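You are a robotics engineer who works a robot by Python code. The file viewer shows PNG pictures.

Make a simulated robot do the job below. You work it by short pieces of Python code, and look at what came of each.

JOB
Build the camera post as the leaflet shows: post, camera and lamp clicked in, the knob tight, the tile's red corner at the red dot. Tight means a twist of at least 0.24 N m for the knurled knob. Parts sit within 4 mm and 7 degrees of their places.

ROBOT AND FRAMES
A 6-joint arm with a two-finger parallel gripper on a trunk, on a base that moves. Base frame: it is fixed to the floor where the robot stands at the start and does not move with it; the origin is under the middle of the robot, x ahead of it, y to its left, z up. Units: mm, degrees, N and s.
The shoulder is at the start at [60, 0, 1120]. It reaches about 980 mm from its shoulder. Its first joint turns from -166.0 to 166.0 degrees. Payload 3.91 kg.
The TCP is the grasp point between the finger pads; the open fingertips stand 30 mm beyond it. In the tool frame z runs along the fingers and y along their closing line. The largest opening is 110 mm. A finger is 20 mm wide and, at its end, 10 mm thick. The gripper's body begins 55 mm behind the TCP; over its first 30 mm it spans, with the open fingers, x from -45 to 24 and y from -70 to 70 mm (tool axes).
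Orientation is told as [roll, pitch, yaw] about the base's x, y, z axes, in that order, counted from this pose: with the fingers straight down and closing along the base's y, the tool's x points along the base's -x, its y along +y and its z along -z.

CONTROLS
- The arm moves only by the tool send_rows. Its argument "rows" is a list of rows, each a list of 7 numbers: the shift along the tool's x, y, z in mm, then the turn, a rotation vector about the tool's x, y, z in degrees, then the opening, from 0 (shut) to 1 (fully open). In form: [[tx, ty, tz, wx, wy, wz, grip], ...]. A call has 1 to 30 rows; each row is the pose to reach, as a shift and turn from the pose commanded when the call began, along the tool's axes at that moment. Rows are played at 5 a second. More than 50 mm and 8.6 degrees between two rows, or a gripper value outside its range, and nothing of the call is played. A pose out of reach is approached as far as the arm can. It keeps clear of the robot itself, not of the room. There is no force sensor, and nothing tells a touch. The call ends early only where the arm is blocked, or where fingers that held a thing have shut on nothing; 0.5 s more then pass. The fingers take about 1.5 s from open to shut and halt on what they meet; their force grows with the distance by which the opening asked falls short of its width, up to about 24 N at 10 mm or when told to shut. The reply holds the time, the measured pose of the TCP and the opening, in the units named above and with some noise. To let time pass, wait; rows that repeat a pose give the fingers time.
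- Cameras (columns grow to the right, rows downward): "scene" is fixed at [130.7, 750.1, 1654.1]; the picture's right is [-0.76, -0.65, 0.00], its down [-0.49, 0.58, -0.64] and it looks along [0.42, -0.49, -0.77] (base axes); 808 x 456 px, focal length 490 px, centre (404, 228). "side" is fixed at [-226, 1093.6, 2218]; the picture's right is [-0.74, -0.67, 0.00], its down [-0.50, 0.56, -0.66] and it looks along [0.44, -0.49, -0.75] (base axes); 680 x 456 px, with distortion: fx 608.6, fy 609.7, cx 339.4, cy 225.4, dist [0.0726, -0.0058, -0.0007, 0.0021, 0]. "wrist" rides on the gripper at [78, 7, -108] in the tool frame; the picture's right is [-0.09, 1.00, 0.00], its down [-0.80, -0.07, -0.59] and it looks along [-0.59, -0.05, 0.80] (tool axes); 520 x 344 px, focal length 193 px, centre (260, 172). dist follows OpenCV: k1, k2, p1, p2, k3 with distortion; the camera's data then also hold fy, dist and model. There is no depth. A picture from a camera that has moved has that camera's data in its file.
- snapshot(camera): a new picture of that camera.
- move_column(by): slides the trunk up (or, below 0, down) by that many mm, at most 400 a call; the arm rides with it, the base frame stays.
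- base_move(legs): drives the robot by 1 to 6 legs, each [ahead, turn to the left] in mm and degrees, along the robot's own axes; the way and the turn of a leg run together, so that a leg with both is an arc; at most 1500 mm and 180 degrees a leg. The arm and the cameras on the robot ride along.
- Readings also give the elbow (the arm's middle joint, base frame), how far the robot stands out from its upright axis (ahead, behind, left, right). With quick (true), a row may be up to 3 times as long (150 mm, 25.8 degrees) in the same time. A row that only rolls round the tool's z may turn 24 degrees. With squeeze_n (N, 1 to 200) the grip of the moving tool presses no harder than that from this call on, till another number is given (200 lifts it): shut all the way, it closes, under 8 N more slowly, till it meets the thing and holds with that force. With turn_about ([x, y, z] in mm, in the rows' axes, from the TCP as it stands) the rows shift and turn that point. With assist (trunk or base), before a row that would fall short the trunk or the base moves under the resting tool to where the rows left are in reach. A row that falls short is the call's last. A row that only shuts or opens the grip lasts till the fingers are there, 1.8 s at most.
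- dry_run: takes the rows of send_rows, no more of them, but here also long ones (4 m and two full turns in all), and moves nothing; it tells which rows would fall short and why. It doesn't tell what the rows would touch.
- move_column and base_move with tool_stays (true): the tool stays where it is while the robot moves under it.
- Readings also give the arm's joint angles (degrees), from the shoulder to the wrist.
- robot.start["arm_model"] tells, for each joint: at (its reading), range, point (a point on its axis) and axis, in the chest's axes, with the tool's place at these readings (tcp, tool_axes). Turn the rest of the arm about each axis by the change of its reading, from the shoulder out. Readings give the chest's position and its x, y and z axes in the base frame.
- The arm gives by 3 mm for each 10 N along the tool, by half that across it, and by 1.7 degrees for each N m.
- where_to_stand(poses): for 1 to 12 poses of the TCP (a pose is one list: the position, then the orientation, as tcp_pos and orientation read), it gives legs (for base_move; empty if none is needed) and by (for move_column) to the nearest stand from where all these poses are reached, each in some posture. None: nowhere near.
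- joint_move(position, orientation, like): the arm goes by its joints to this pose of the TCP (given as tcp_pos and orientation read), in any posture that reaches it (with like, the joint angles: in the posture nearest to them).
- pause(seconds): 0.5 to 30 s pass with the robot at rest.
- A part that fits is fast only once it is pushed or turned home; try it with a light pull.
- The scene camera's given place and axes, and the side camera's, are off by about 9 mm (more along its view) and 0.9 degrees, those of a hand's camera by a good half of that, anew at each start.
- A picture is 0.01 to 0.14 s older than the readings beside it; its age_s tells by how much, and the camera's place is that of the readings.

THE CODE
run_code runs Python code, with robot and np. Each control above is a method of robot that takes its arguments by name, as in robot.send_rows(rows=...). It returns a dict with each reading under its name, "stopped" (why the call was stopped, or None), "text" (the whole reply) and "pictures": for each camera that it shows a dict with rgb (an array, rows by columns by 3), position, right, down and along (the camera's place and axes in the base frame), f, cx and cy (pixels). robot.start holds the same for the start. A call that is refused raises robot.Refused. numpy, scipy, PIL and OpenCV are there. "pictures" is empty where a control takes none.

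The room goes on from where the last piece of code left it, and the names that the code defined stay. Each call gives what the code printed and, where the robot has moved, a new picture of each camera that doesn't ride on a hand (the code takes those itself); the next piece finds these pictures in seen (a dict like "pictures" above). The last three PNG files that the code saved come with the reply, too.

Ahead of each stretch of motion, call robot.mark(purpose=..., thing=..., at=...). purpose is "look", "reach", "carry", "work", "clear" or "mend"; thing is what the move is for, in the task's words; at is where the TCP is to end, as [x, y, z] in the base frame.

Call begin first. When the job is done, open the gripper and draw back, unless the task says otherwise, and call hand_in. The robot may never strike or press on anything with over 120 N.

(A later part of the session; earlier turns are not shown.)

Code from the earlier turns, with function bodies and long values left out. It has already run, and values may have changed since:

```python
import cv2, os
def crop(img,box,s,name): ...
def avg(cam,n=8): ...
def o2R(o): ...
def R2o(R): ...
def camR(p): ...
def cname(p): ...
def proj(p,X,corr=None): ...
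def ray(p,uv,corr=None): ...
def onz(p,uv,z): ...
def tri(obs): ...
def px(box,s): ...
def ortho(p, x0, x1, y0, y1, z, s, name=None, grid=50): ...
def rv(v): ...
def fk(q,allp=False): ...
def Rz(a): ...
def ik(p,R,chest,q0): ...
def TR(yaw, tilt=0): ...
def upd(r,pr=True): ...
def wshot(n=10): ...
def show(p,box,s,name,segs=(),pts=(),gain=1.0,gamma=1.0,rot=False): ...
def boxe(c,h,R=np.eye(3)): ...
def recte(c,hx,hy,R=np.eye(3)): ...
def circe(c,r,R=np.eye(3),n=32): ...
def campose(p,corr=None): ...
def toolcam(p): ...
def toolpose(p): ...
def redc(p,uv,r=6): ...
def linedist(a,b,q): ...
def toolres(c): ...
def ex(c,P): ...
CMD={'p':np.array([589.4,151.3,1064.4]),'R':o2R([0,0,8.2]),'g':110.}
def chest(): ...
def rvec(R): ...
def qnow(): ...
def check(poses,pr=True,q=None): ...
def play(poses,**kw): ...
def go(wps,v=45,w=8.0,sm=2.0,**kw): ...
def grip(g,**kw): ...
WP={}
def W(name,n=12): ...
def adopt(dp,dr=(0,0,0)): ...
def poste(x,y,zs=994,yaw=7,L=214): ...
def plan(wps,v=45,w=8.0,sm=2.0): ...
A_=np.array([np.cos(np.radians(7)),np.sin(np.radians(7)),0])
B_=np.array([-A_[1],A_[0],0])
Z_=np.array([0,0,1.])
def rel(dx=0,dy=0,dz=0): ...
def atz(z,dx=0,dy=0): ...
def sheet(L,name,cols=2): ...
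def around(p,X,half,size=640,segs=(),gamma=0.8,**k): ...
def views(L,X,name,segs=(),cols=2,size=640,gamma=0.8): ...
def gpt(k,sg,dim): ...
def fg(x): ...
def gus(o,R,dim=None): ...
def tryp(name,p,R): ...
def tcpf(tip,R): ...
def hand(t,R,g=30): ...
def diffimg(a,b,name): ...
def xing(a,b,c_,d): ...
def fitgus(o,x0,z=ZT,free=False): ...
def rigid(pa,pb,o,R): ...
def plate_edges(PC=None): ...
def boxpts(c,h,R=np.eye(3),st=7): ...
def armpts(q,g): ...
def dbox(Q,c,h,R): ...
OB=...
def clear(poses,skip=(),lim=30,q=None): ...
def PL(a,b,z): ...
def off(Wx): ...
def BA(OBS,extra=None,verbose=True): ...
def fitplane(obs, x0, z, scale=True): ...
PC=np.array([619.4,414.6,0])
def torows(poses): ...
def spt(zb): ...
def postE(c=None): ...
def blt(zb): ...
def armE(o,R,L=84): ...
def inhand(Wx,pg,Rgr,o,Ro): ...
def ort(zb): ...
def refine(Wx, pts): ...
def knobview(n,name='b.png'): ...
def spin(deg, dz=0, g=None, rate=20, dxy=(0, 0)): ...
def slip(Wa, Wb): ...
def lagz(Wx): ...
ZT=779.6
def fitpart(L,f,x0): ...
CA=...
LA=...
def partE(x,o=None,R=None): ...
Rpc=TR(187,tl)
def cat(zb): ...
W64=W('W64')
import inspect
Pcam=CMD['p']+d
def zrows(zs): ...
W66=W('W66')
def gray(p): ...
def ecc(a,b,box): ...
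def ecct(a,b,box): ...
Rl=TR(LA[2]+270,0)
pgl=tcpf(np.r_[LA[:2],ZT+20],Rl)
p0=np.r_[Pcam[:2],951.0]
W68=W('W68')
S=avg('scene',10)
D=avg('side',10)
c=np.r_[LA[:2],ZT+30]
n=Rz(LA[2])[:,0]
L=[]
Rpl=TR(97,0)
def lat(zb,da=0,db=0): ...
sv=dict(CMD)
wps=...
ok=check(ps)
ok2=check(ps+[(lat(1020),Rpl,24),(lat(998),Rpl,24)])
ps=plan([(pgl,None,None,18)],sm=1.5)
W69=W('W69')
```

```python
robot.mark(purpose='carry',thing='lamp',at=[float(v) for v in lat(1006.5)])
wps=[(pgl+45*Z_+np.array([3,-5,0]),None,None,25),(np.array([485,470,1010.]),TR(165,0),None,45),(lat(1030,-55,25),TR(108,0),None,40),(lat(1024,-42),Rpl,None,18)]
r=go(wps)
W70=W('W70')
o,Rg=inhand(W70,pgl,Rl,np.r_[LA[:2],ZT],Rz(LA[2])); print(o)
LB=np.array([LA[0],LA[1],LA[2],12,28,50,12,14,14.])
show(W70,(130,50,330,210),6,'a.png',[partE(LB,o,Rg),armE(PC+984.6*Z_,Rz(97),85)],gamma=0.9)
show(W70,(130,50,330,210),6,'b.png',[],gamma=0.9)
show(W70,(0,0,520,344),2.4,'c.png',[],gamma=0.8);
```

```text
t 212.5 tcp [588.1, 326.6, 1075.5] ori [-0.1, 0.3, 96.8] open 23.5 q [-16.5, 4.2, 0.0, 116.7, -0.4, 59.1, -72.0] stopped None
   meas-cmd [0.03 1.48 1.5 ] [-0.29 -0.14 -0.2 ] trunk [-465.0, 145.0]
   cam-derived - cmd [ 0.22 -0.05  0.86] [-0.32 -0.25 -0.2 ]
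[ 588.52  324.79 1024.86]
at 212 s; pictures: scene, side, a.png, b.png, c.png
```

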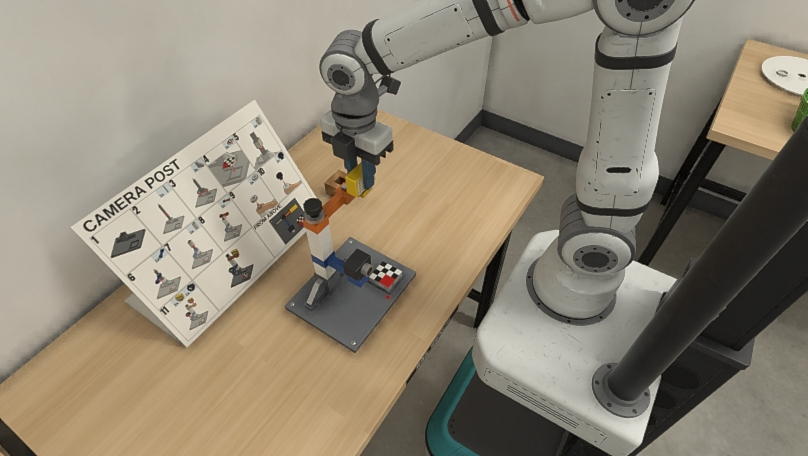

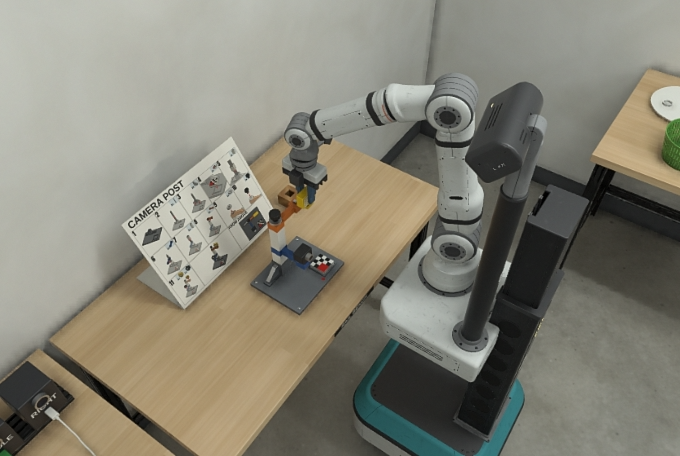

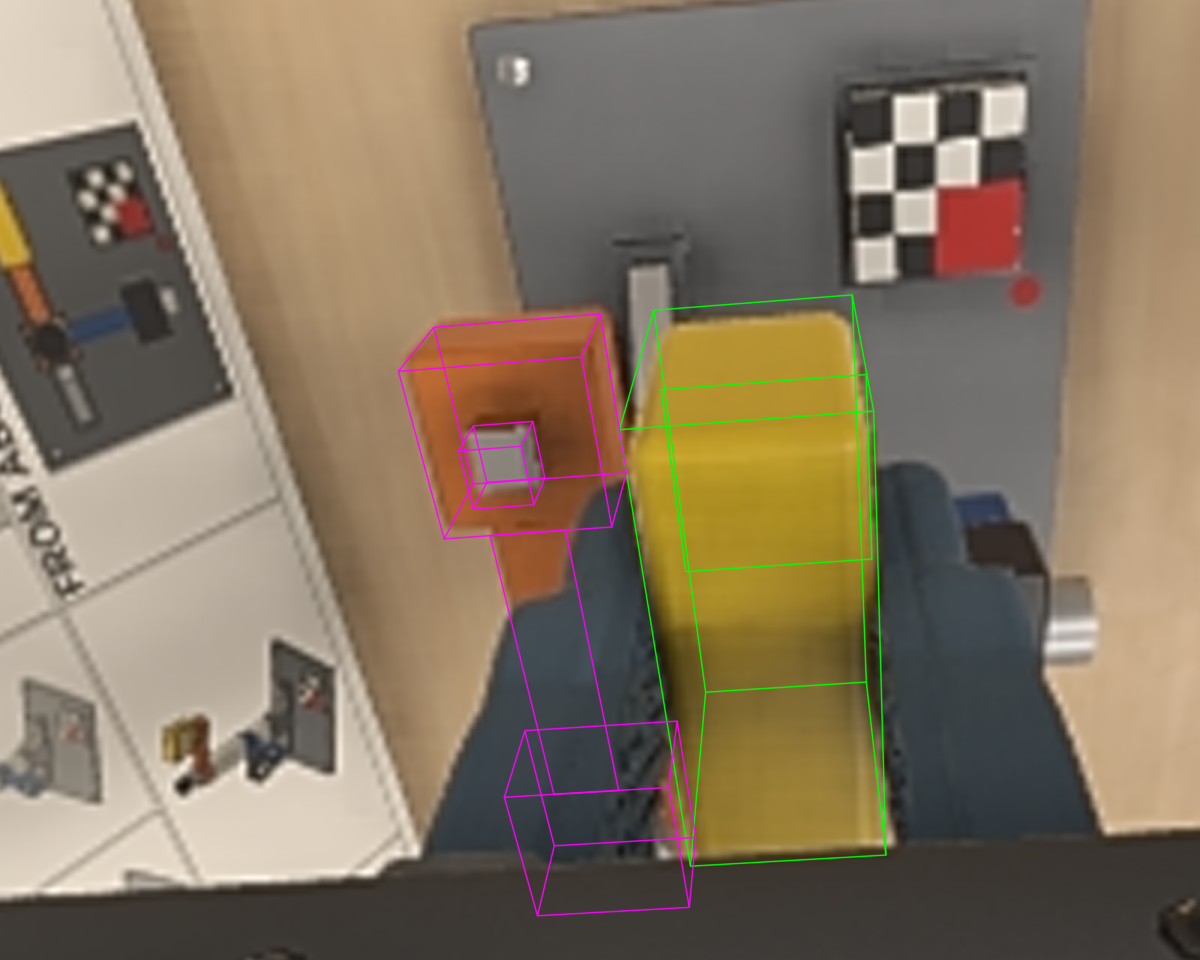

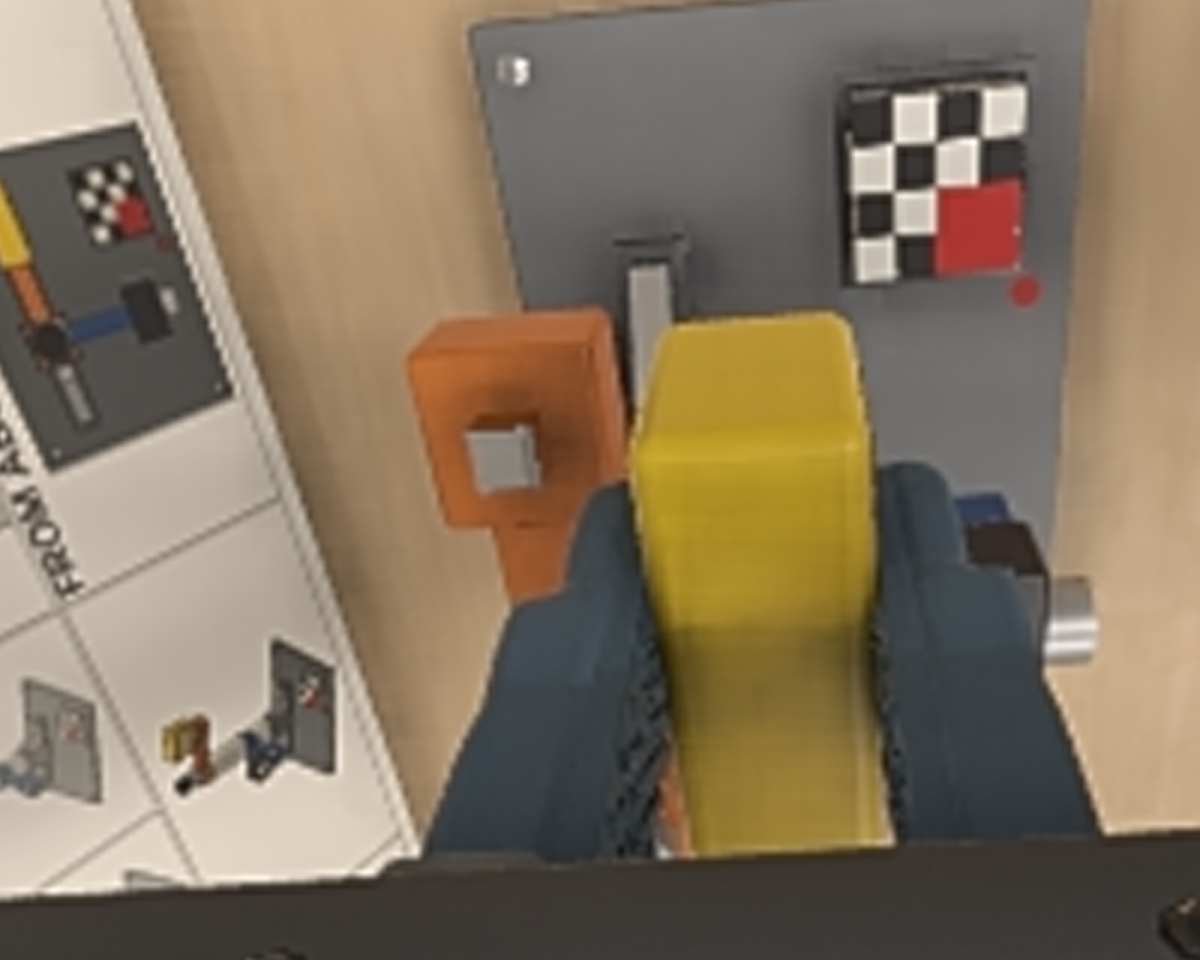

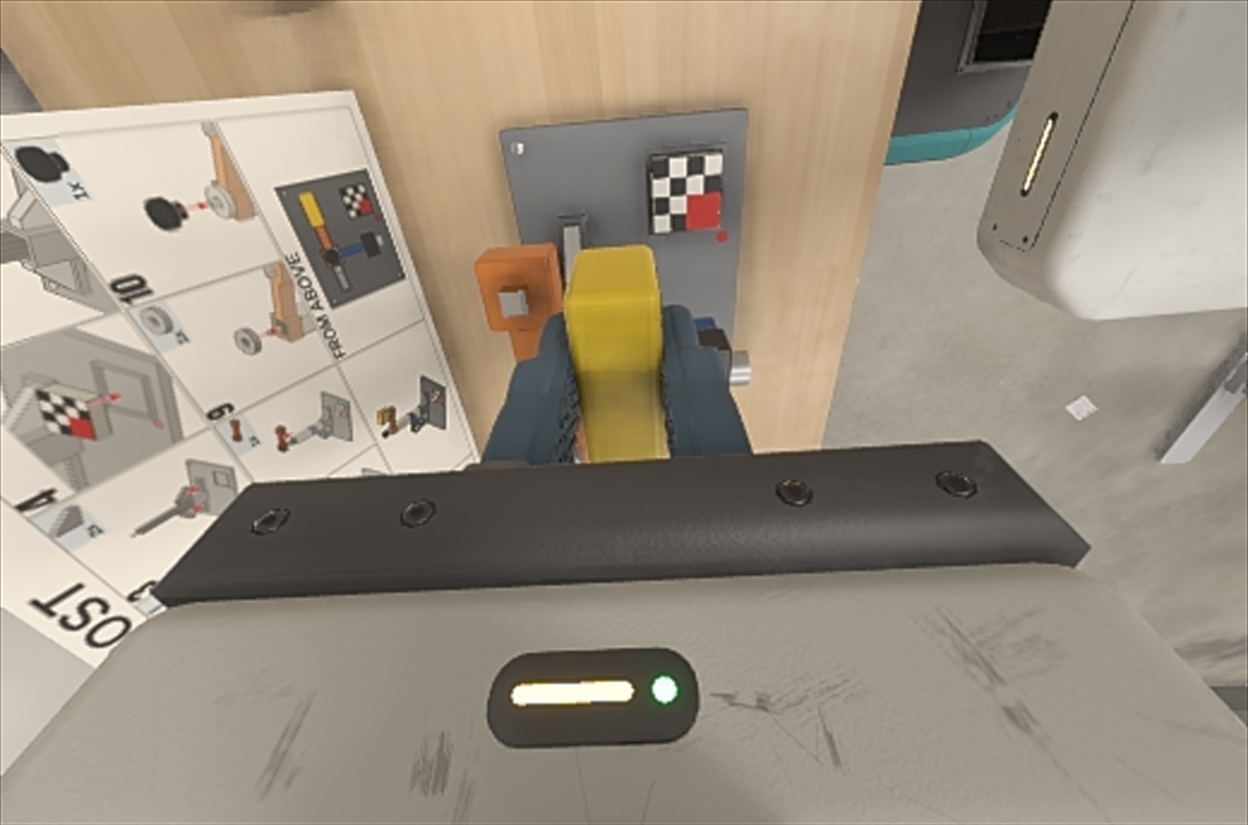

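```python
def rbox_pts(o,R,hx,hy,z0,z1,r):
    rng=np.random.default_rng(0); sp=rng.normal(size=(400,3)); sp/=np.linalg.norm(sp,axis=1)[:,None]
    C=np.array([[a*(hx-r),b*(hy-r),z] for a in(-1,1) for b in(-1,1) for z in(z0+r,z1-r)])
    return o+((C[:,None]+r*sp[None]).reshape(-1,3))@R.T
def hullE(p,X):
    uv=np.array([proj(p,x) for x in X],np.float32); i=cv2.convexHull(uv,returnPoints=False)[:,0]
    return [(X[a],X[b]) for a,b in zip(i,np.roll(i,1))]
o0=np.r_[LA[:2],ZT]; R0=Rz(LA[2])
ims=[]
for p,half in ((W68,42),(WP['W26'],42),(W66,30)):
    im,box=around(p,o0+28*Z_,half,640,[hullE(p,rbox_pts(o0,R0,12,28,12,50,2.5)),recte(o0,14,14,R0)],0.9); ims.append(im); print(box)
for p,half in ((W68,42),(WP['W26'],42),(W66,30)):
    im,box=around(p,o0+28*Z_,half,640,[],0.9); ims.append(im)
sheet(ims,'a.png',3)
show(W70,(190,90,290,160),12,'b.png',[hullE(W70,rbox_pts(o,Rg,12,28,12,50,2.5))],gamma=0.9)
S=avg('scene',12); D=avg('side',12)
f=views([(S,28),(D,20)],PL(-25,-80,1030),'c.png',[partE(LB,o,Rg),armE(PC+984.6*Z_,Rz(97),85)],cols=2,size=700,gamma=0.9);
```

```text
(np.int64(216), np.int64(75), np.int64(300), np.int64(159))
(np.int64(76), np.int64(-12), np.int64(160), np.int64(72))
(np.int64(120), np.int64(147), np.int64(180), np.int64(207))
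at 212 s; pictures: a.png, b.png, c.png
```

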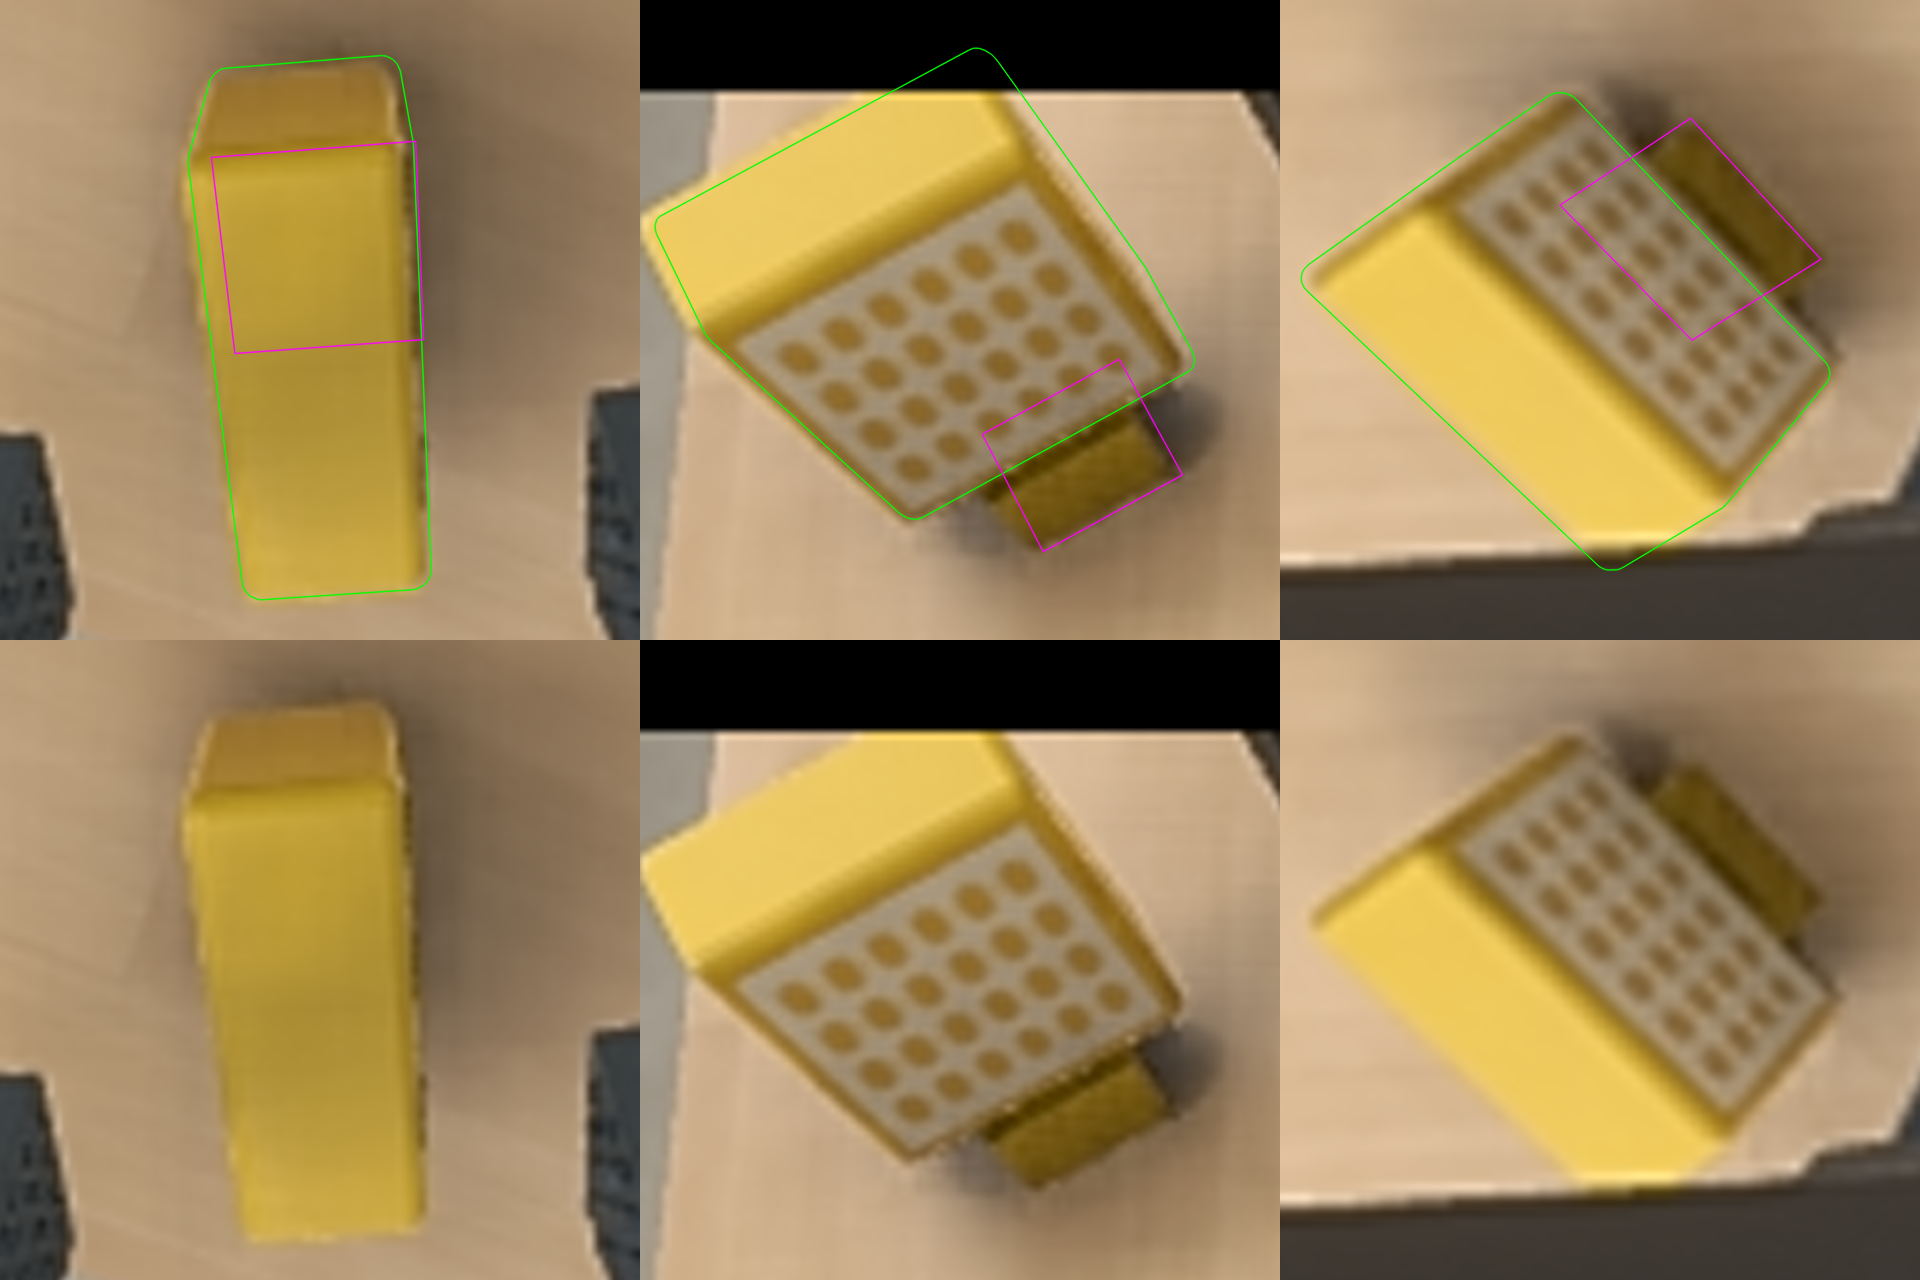

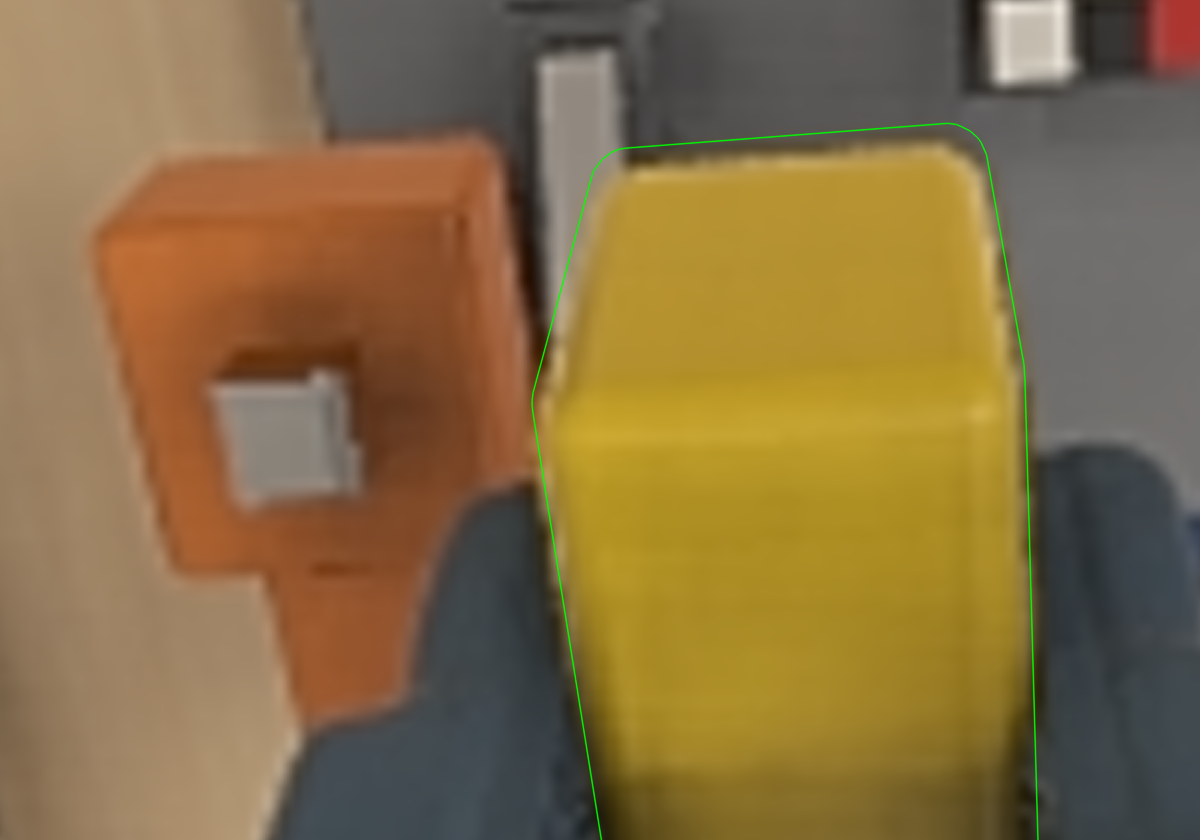

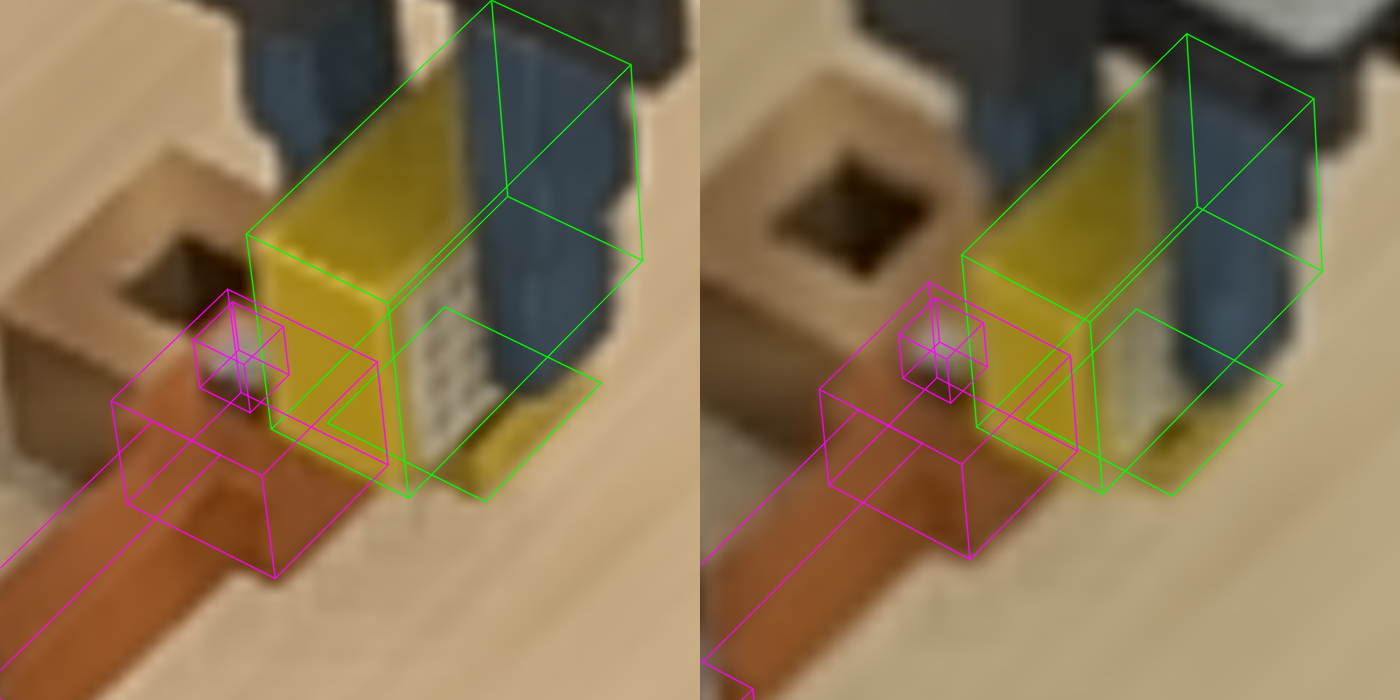

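```python
w=px((190,90),12)
def ab(X): return np.round([(X-PC)@A_,(X-PC)@B_,X[2]],1)
for uv in ((95,238),(470,208),(175,581),(262,573)): print('pad',ab(onz(W70,w(*uv),1006.5)))
for uv in ((232,353),(356,345),(364,470)): print('pegbase',ab(onz(W70,w(*uv),1006.5)))
for z in (1014.5,1016.5):
    print(z,[ab(onz(W70,w(*uv),z))[:2] for uv in ((211,384),(325,376),(343,498),(238,508))])
print('foot',ab(o),'cam',ab(np.array(W70['position'])))
show(W70,(195,105,235,145),24,'a.png',[],gamma=0.9)
show(W64,(236,78,276,118),24,'b.png',[],gamma=0.9);
```

```text
pad [  12.2 -100.7 1006.5]
pad [ -16.3 -100.7 1006.5]
pad [  13.1  -72.4 1006.5]
pad [   5.8  -72.6 1006.5]
pegbase [   4.   -91.1 1006.5]
pegbase [  -5.7  -91.  1006.5]
pegbase [  -4.3  -80.8 1006.5]
1014.5 [array([  3.7, -91.7]), array([ -4.9, -91.7]), array([ -4.3, -82. ]), array([  3.9, -81.8])]
1016.5 [array([  3. , -92.5]), array([ -5.5, -92.4]), array([ -4.8, -82.8]), array([  3.3, -82.7])]
foot [ -41.6  -85.4 1024.9] cam [ -49.4 -162.4 1183.3]
at 212 s; pictures: a.png, b.png
```

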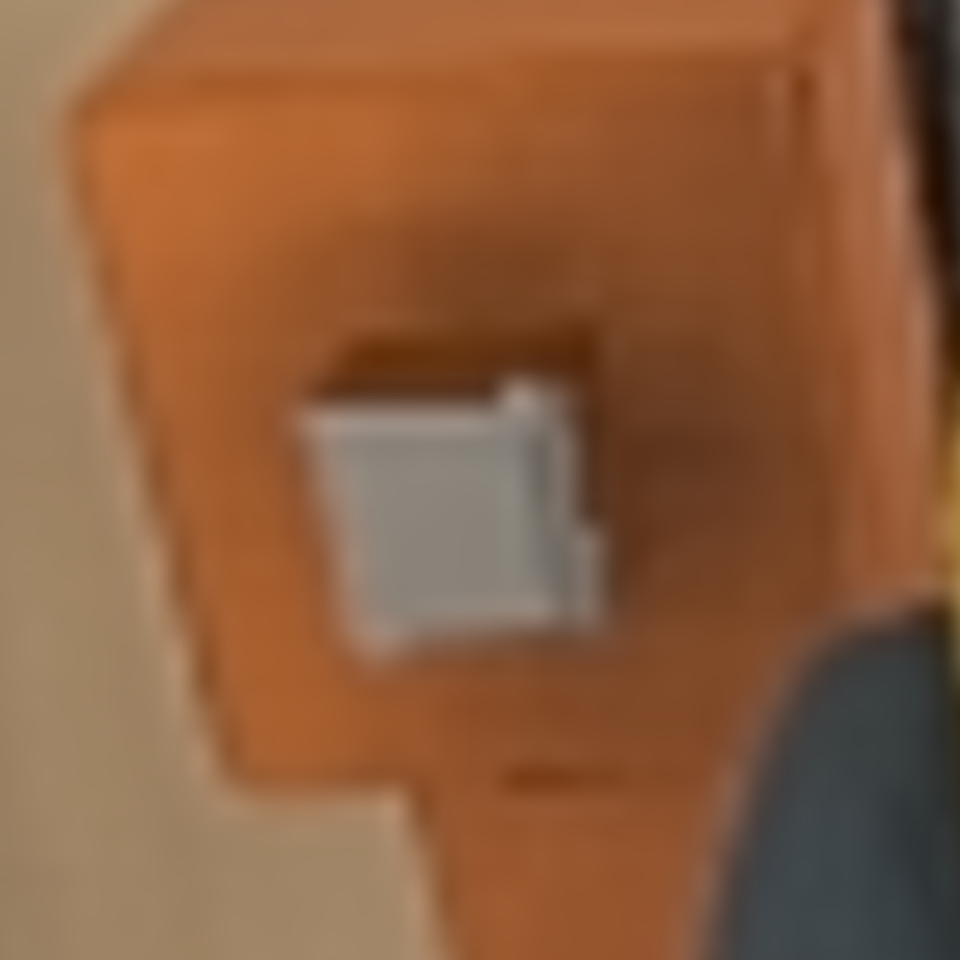

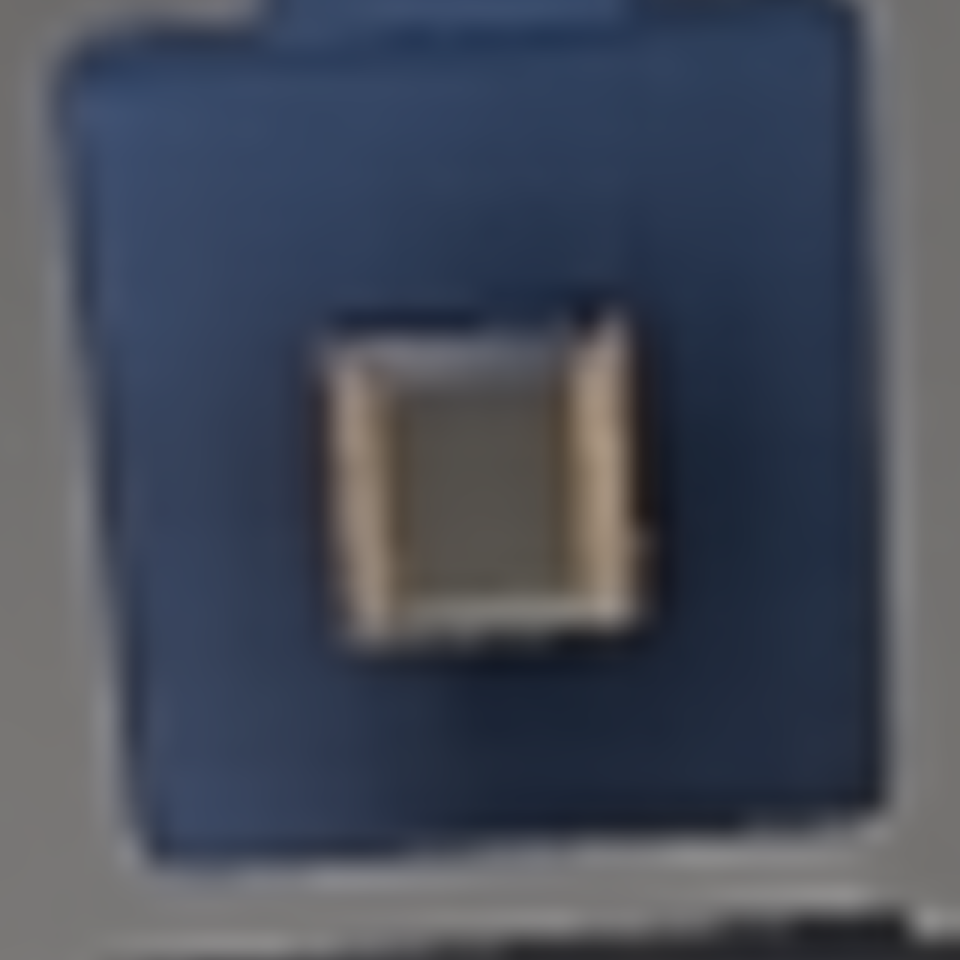

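```python
Plamp=CMD['p']+40.7*A_-1.7*B_
robot.mark(purpose='carry',thing='lamp',at=[float(Plamp[0]),float(Plamp[1]),1056.5])
P=lambda z:np.r_[Plamp[:2],z]
wps=[(P(1071),None,None,14),(P(1067),None,None,4),(P(1061),None,None,3)]
ps=plan(wps,sm=1.0); print(np.round([p[0] for p in ps],1)); assert check(ps); clear(ps)
r=play(ps)
W71=W('W71')
o1,Rg1=inhand(W71,pgl,Rl,np.r_[LA[:2],ZT],Rz(LA[2])); print(ab(o1))
show(W71,(170,50,350,190),6,'a.png',[partE(LB,o1,Rg1),armE(PL(-1,-1.4,984.6),Rz(97),85)],gamma=0.9)
S=avg('scene',12); D=avg('side',12)
f=views([(S,32),(D,24)],PL(0,-70,1020),'c.png',[],cols=2,size=700,gamma=0.9)
print('lamp in hand',ecct(W70,W71,(240,104,270,135)))
```

```text
[[ 594.9  325.7 1073.5]
 [ 608.6  326.8 1072.5]
 [ 622.3  327.9 1071.5]
 [ 628.7  328.4 1068.9]
 [ 628.7  328.4 1065.4]
 [ 628.7  328.4 1062.5]
 [ 628.7  328.4 1061. ]]
rows 7 ok True err 0.0 min [-16.   5. 111.   0.  59. -74.] max [-15.  10. 115.   0.  60. -73.] end [-15.  10. 111.   0.  59. -74.]
clear {('fingers', 'orpeg'): (14.5, 6), ('fingers', 'orange'): (24.5, 6)}
t 214.1 tcp [628.8, 328.9, 1062.0] ori [0.0, 0.1, 97.0] open 23.5 q [-14.6, 10.2, 0.0, 111.3, -0.2, 58.6, -74.1] stopped None
   meas-cmd [0.12 0.51 1.  ] [168.26 -63.7    0.07] trunk [-465.0, 145.0]
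   cam-derived - cmd [ 0.93 -0.37  0.33] [-0.34 -0.1  -0.06]
[  -0.4  -87.5 1011.3]
lamp in hand (0.9206, array([0.59, 0.26]))
at 214 s; pictures: scene, side, a.png, c.png
```

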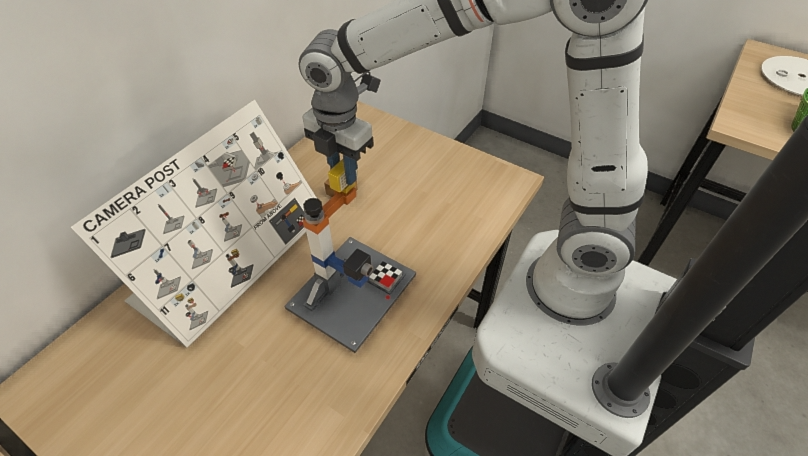

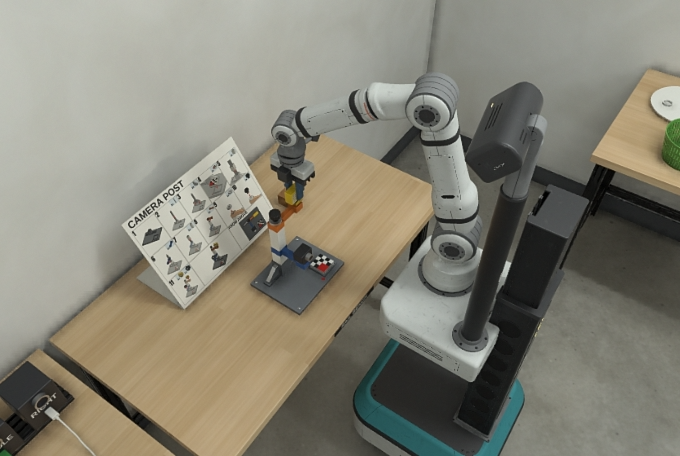

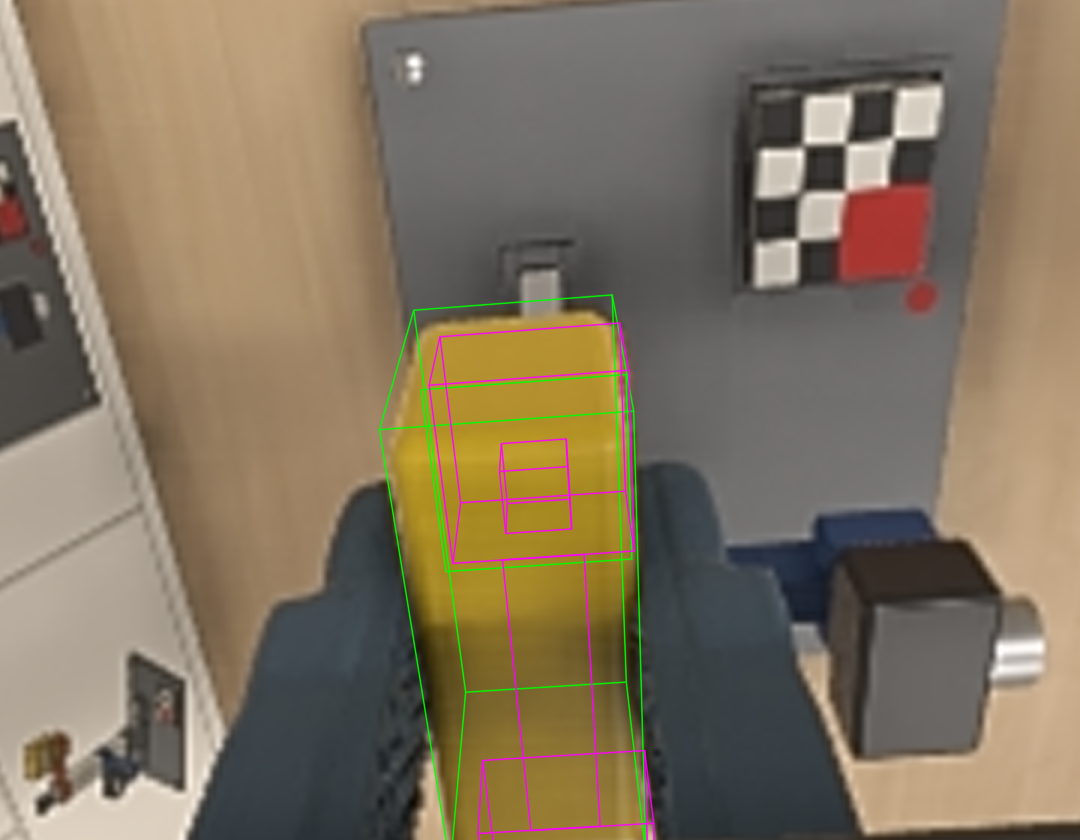

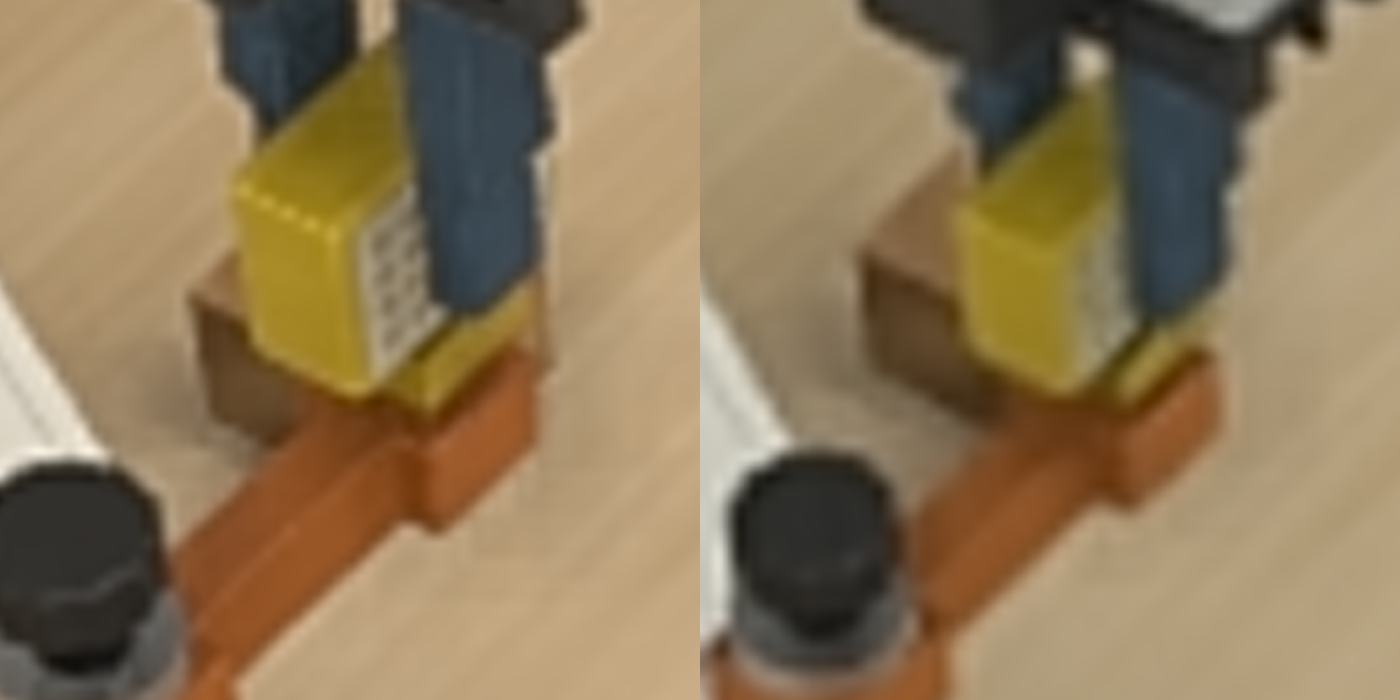

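```python
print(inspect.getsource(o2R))
import types,dis
touched={'R0','o0','P','f','w','S','D','L','X','c','n','d','p','p0','p1','p2','p3','k','uv','ims','im','box','half','a','b','z','o','o1','sv','ok','ok2','LB','ab','gray','ecc','ecct','lat','Rl','pk','e','Rg','r','ps','wps','zrows','hullE'}
def gl(code):
    s={i.argval for i in dis.get_instructions(code) if i.opname=='LOAD_GLOBAL'}
    for cc in code.co_consts:
        if isinstance(cc,types.CodeType): s|=gl(cc)
    return s
for name_,fn_ in list(globals().items()):
    if isinstance(fn_,types.FunctionType) and fn_.__globals__ is globals():
        u_=gl(fn_.__code__)&touched
        if u_: print(name_,u_)
```

```text
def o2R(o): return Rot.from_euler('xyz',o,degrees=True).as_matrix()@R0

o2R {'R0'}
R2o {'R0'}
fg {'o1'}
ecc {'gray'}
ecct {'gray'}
at 214 s; pictures: none, as the robot has not moved
```

```python
R0=np.diag([-1.,1,-1])
assert np.allclose(TR(97,0),Rpl) and np.allclose(TR(187,-8),Rpc) and np.allclose(CMD['R'],Rpl)
S71=S
robot.mark(purpose='work',thing='lamp',at=[float(Plamp[0]),float(Plamp[1]),1055.5])
r=play(zrows([1058.5,1056,1053.5,1051,1048.5]))
W72=W('W72')
o2,Rg2=inhand(W72,pgl,Rl,np.r_[LA[:2],ZT],Rz(LA[2])); print(ab(o2))
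S72=avg('scene',12); D72=avg('side',12)
f=views([(S72,32),(D72,24)],PL(0,-70,1020),'c.png',[],cols=2,size=700,gamma=0.9)
sheet([show(Wx,(200,70,320,190),5,None,[],gamma=0.9) for Wx in (W71,W72)],'a.png',2)
print('lamp in hand',ecct(W71,W72,(240,98,270,135)))
```

```text
t 215.3 tcp [628.3, 327.8, 1051.5] ori [-0.2, -0.4, 96.9] open 23.5 q [-14.4, 10.7, 0.0, 112.2, 0.4, 56.9, -74.7] stopped None
   meas-cmd [-0.38 -0.59  3.  ] [ 0.42 -0.15 -0.1 ] trunk [-465.0, 145.0]
   cam-derived - cmd [ 1.11 -1.14  3.14] [ 0.47 -0.16 -0.03]
[  -0.2  -87.6 1001.6]
lamp in hand (0.9939, array([0.19, 0.06]))
at 215 s; pictures: scene, side, c.png, a.png
```

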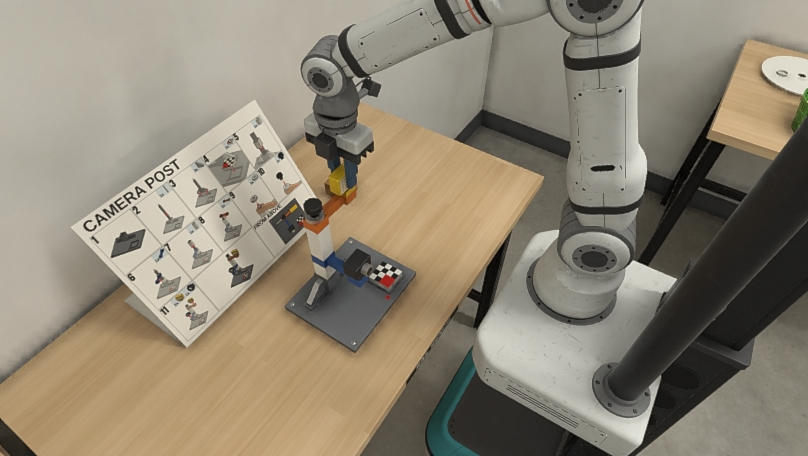

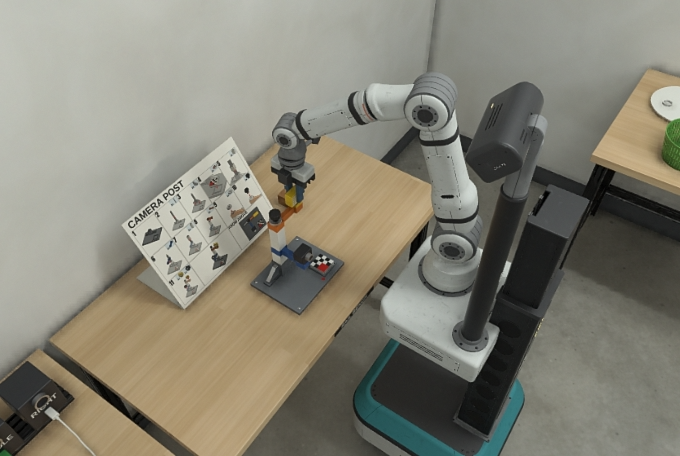

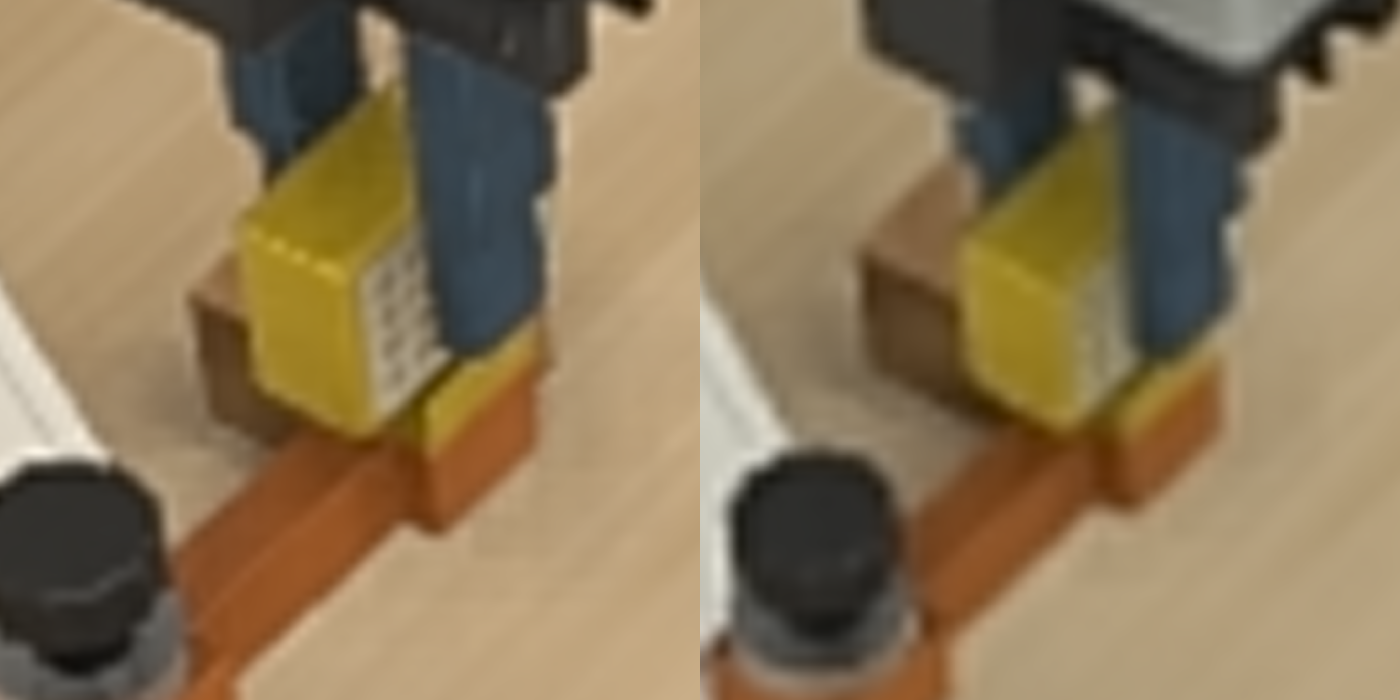

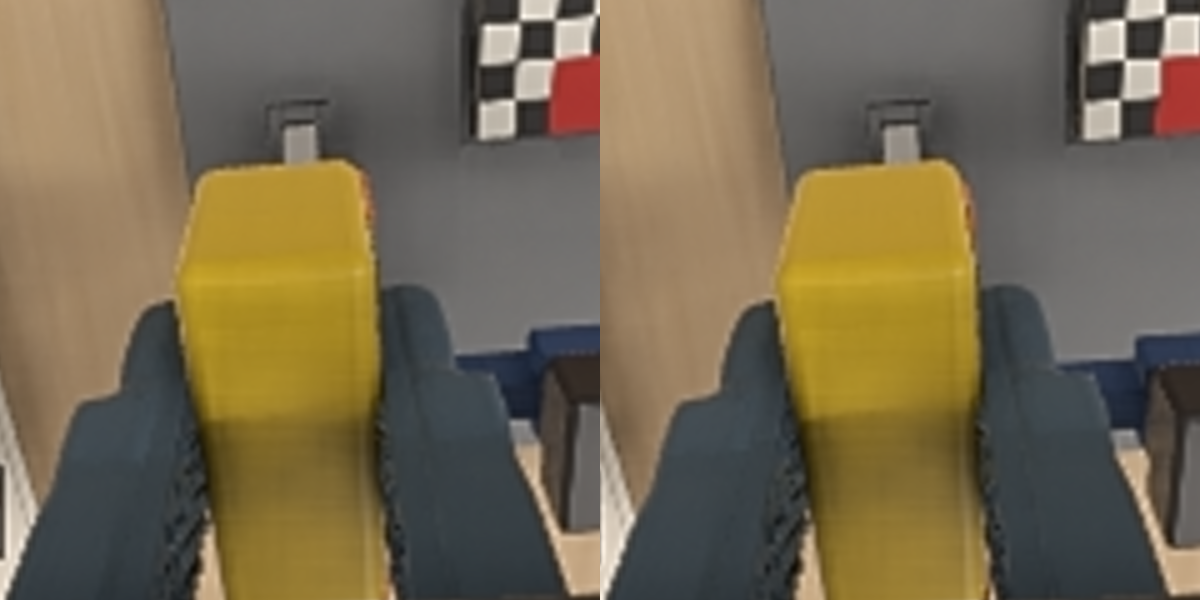

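```python
robot.mark(purpose='work',thing='lamp',at=[float(Plamp[0]),float(Plamp[1]),1051.0])
r=play(zrows([1046.5,1045]))
W73=W('W73'); S73=avg('scene',12); D73=avg('side',12)
robot.mark(purpose='work',thing='lamp',at=[float(Plamp[0]),float(Plamp[1]),1056.5])
r=play(zrows([1048.5,1052,1054.5,1056.5]))
W74=W('W74'); S74=avg('scene',12); D74=avg('side',12)
f=views([(S71,34),(S73,34),(S74,34)],PL(0,-50,1015),'c.png',[],cols=3,size=620,gamma=0.9)
sheet([show(Wx,(200,70,320,190),5,None,[],gamma=0.9) for Wx in (W72,W73,W74)],'a.png',3)
print('lamp in hand',ecct(W72,W73,(240,98,270,135)),ecct(W72,W74,(240,98,270,135)))
```

```text
t 215.9 tcp [628.4, 329.4, 1051.6] ori [-0.2, -0.5, 96.9] open 23.5 q [-14.3, 10.8, 0.0, 112.2, 0.5, 56.7, -74.7] stopped None
   meas-cmd [-0.28  1.01  6.6 ] [ 0.52 -0.14 -0.1 ] trunk [-465.0, 145.0]
   cam-derived - cmd [ 1.82 -0.84  6.91] [ 0.52 -0.12 -0.16]
t 217.0 tcp [626.8, 328.8, 1056.8] ori [0.0, 0.5, 96.8] open 23.5 q [-14.8, 10.3, 0.0, 112.0, -0.5, 57.8, -73.7] stopped None
   meas-cmd [-1.88  0.41  0.3 ] [-0.5  -0.06 -0.2 ] trunk [-465.0, 145.0]
   cam-derived - cmd [-1.2   0.46 -0.86] [-0.48 -0.03 -0.06]
lamp in hand (0.9928, array([0.13, 0.13])) (0.9695, array([-0.89,  0.64]))
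at 217 s; pictures: scene, side, c.png, a.png
```

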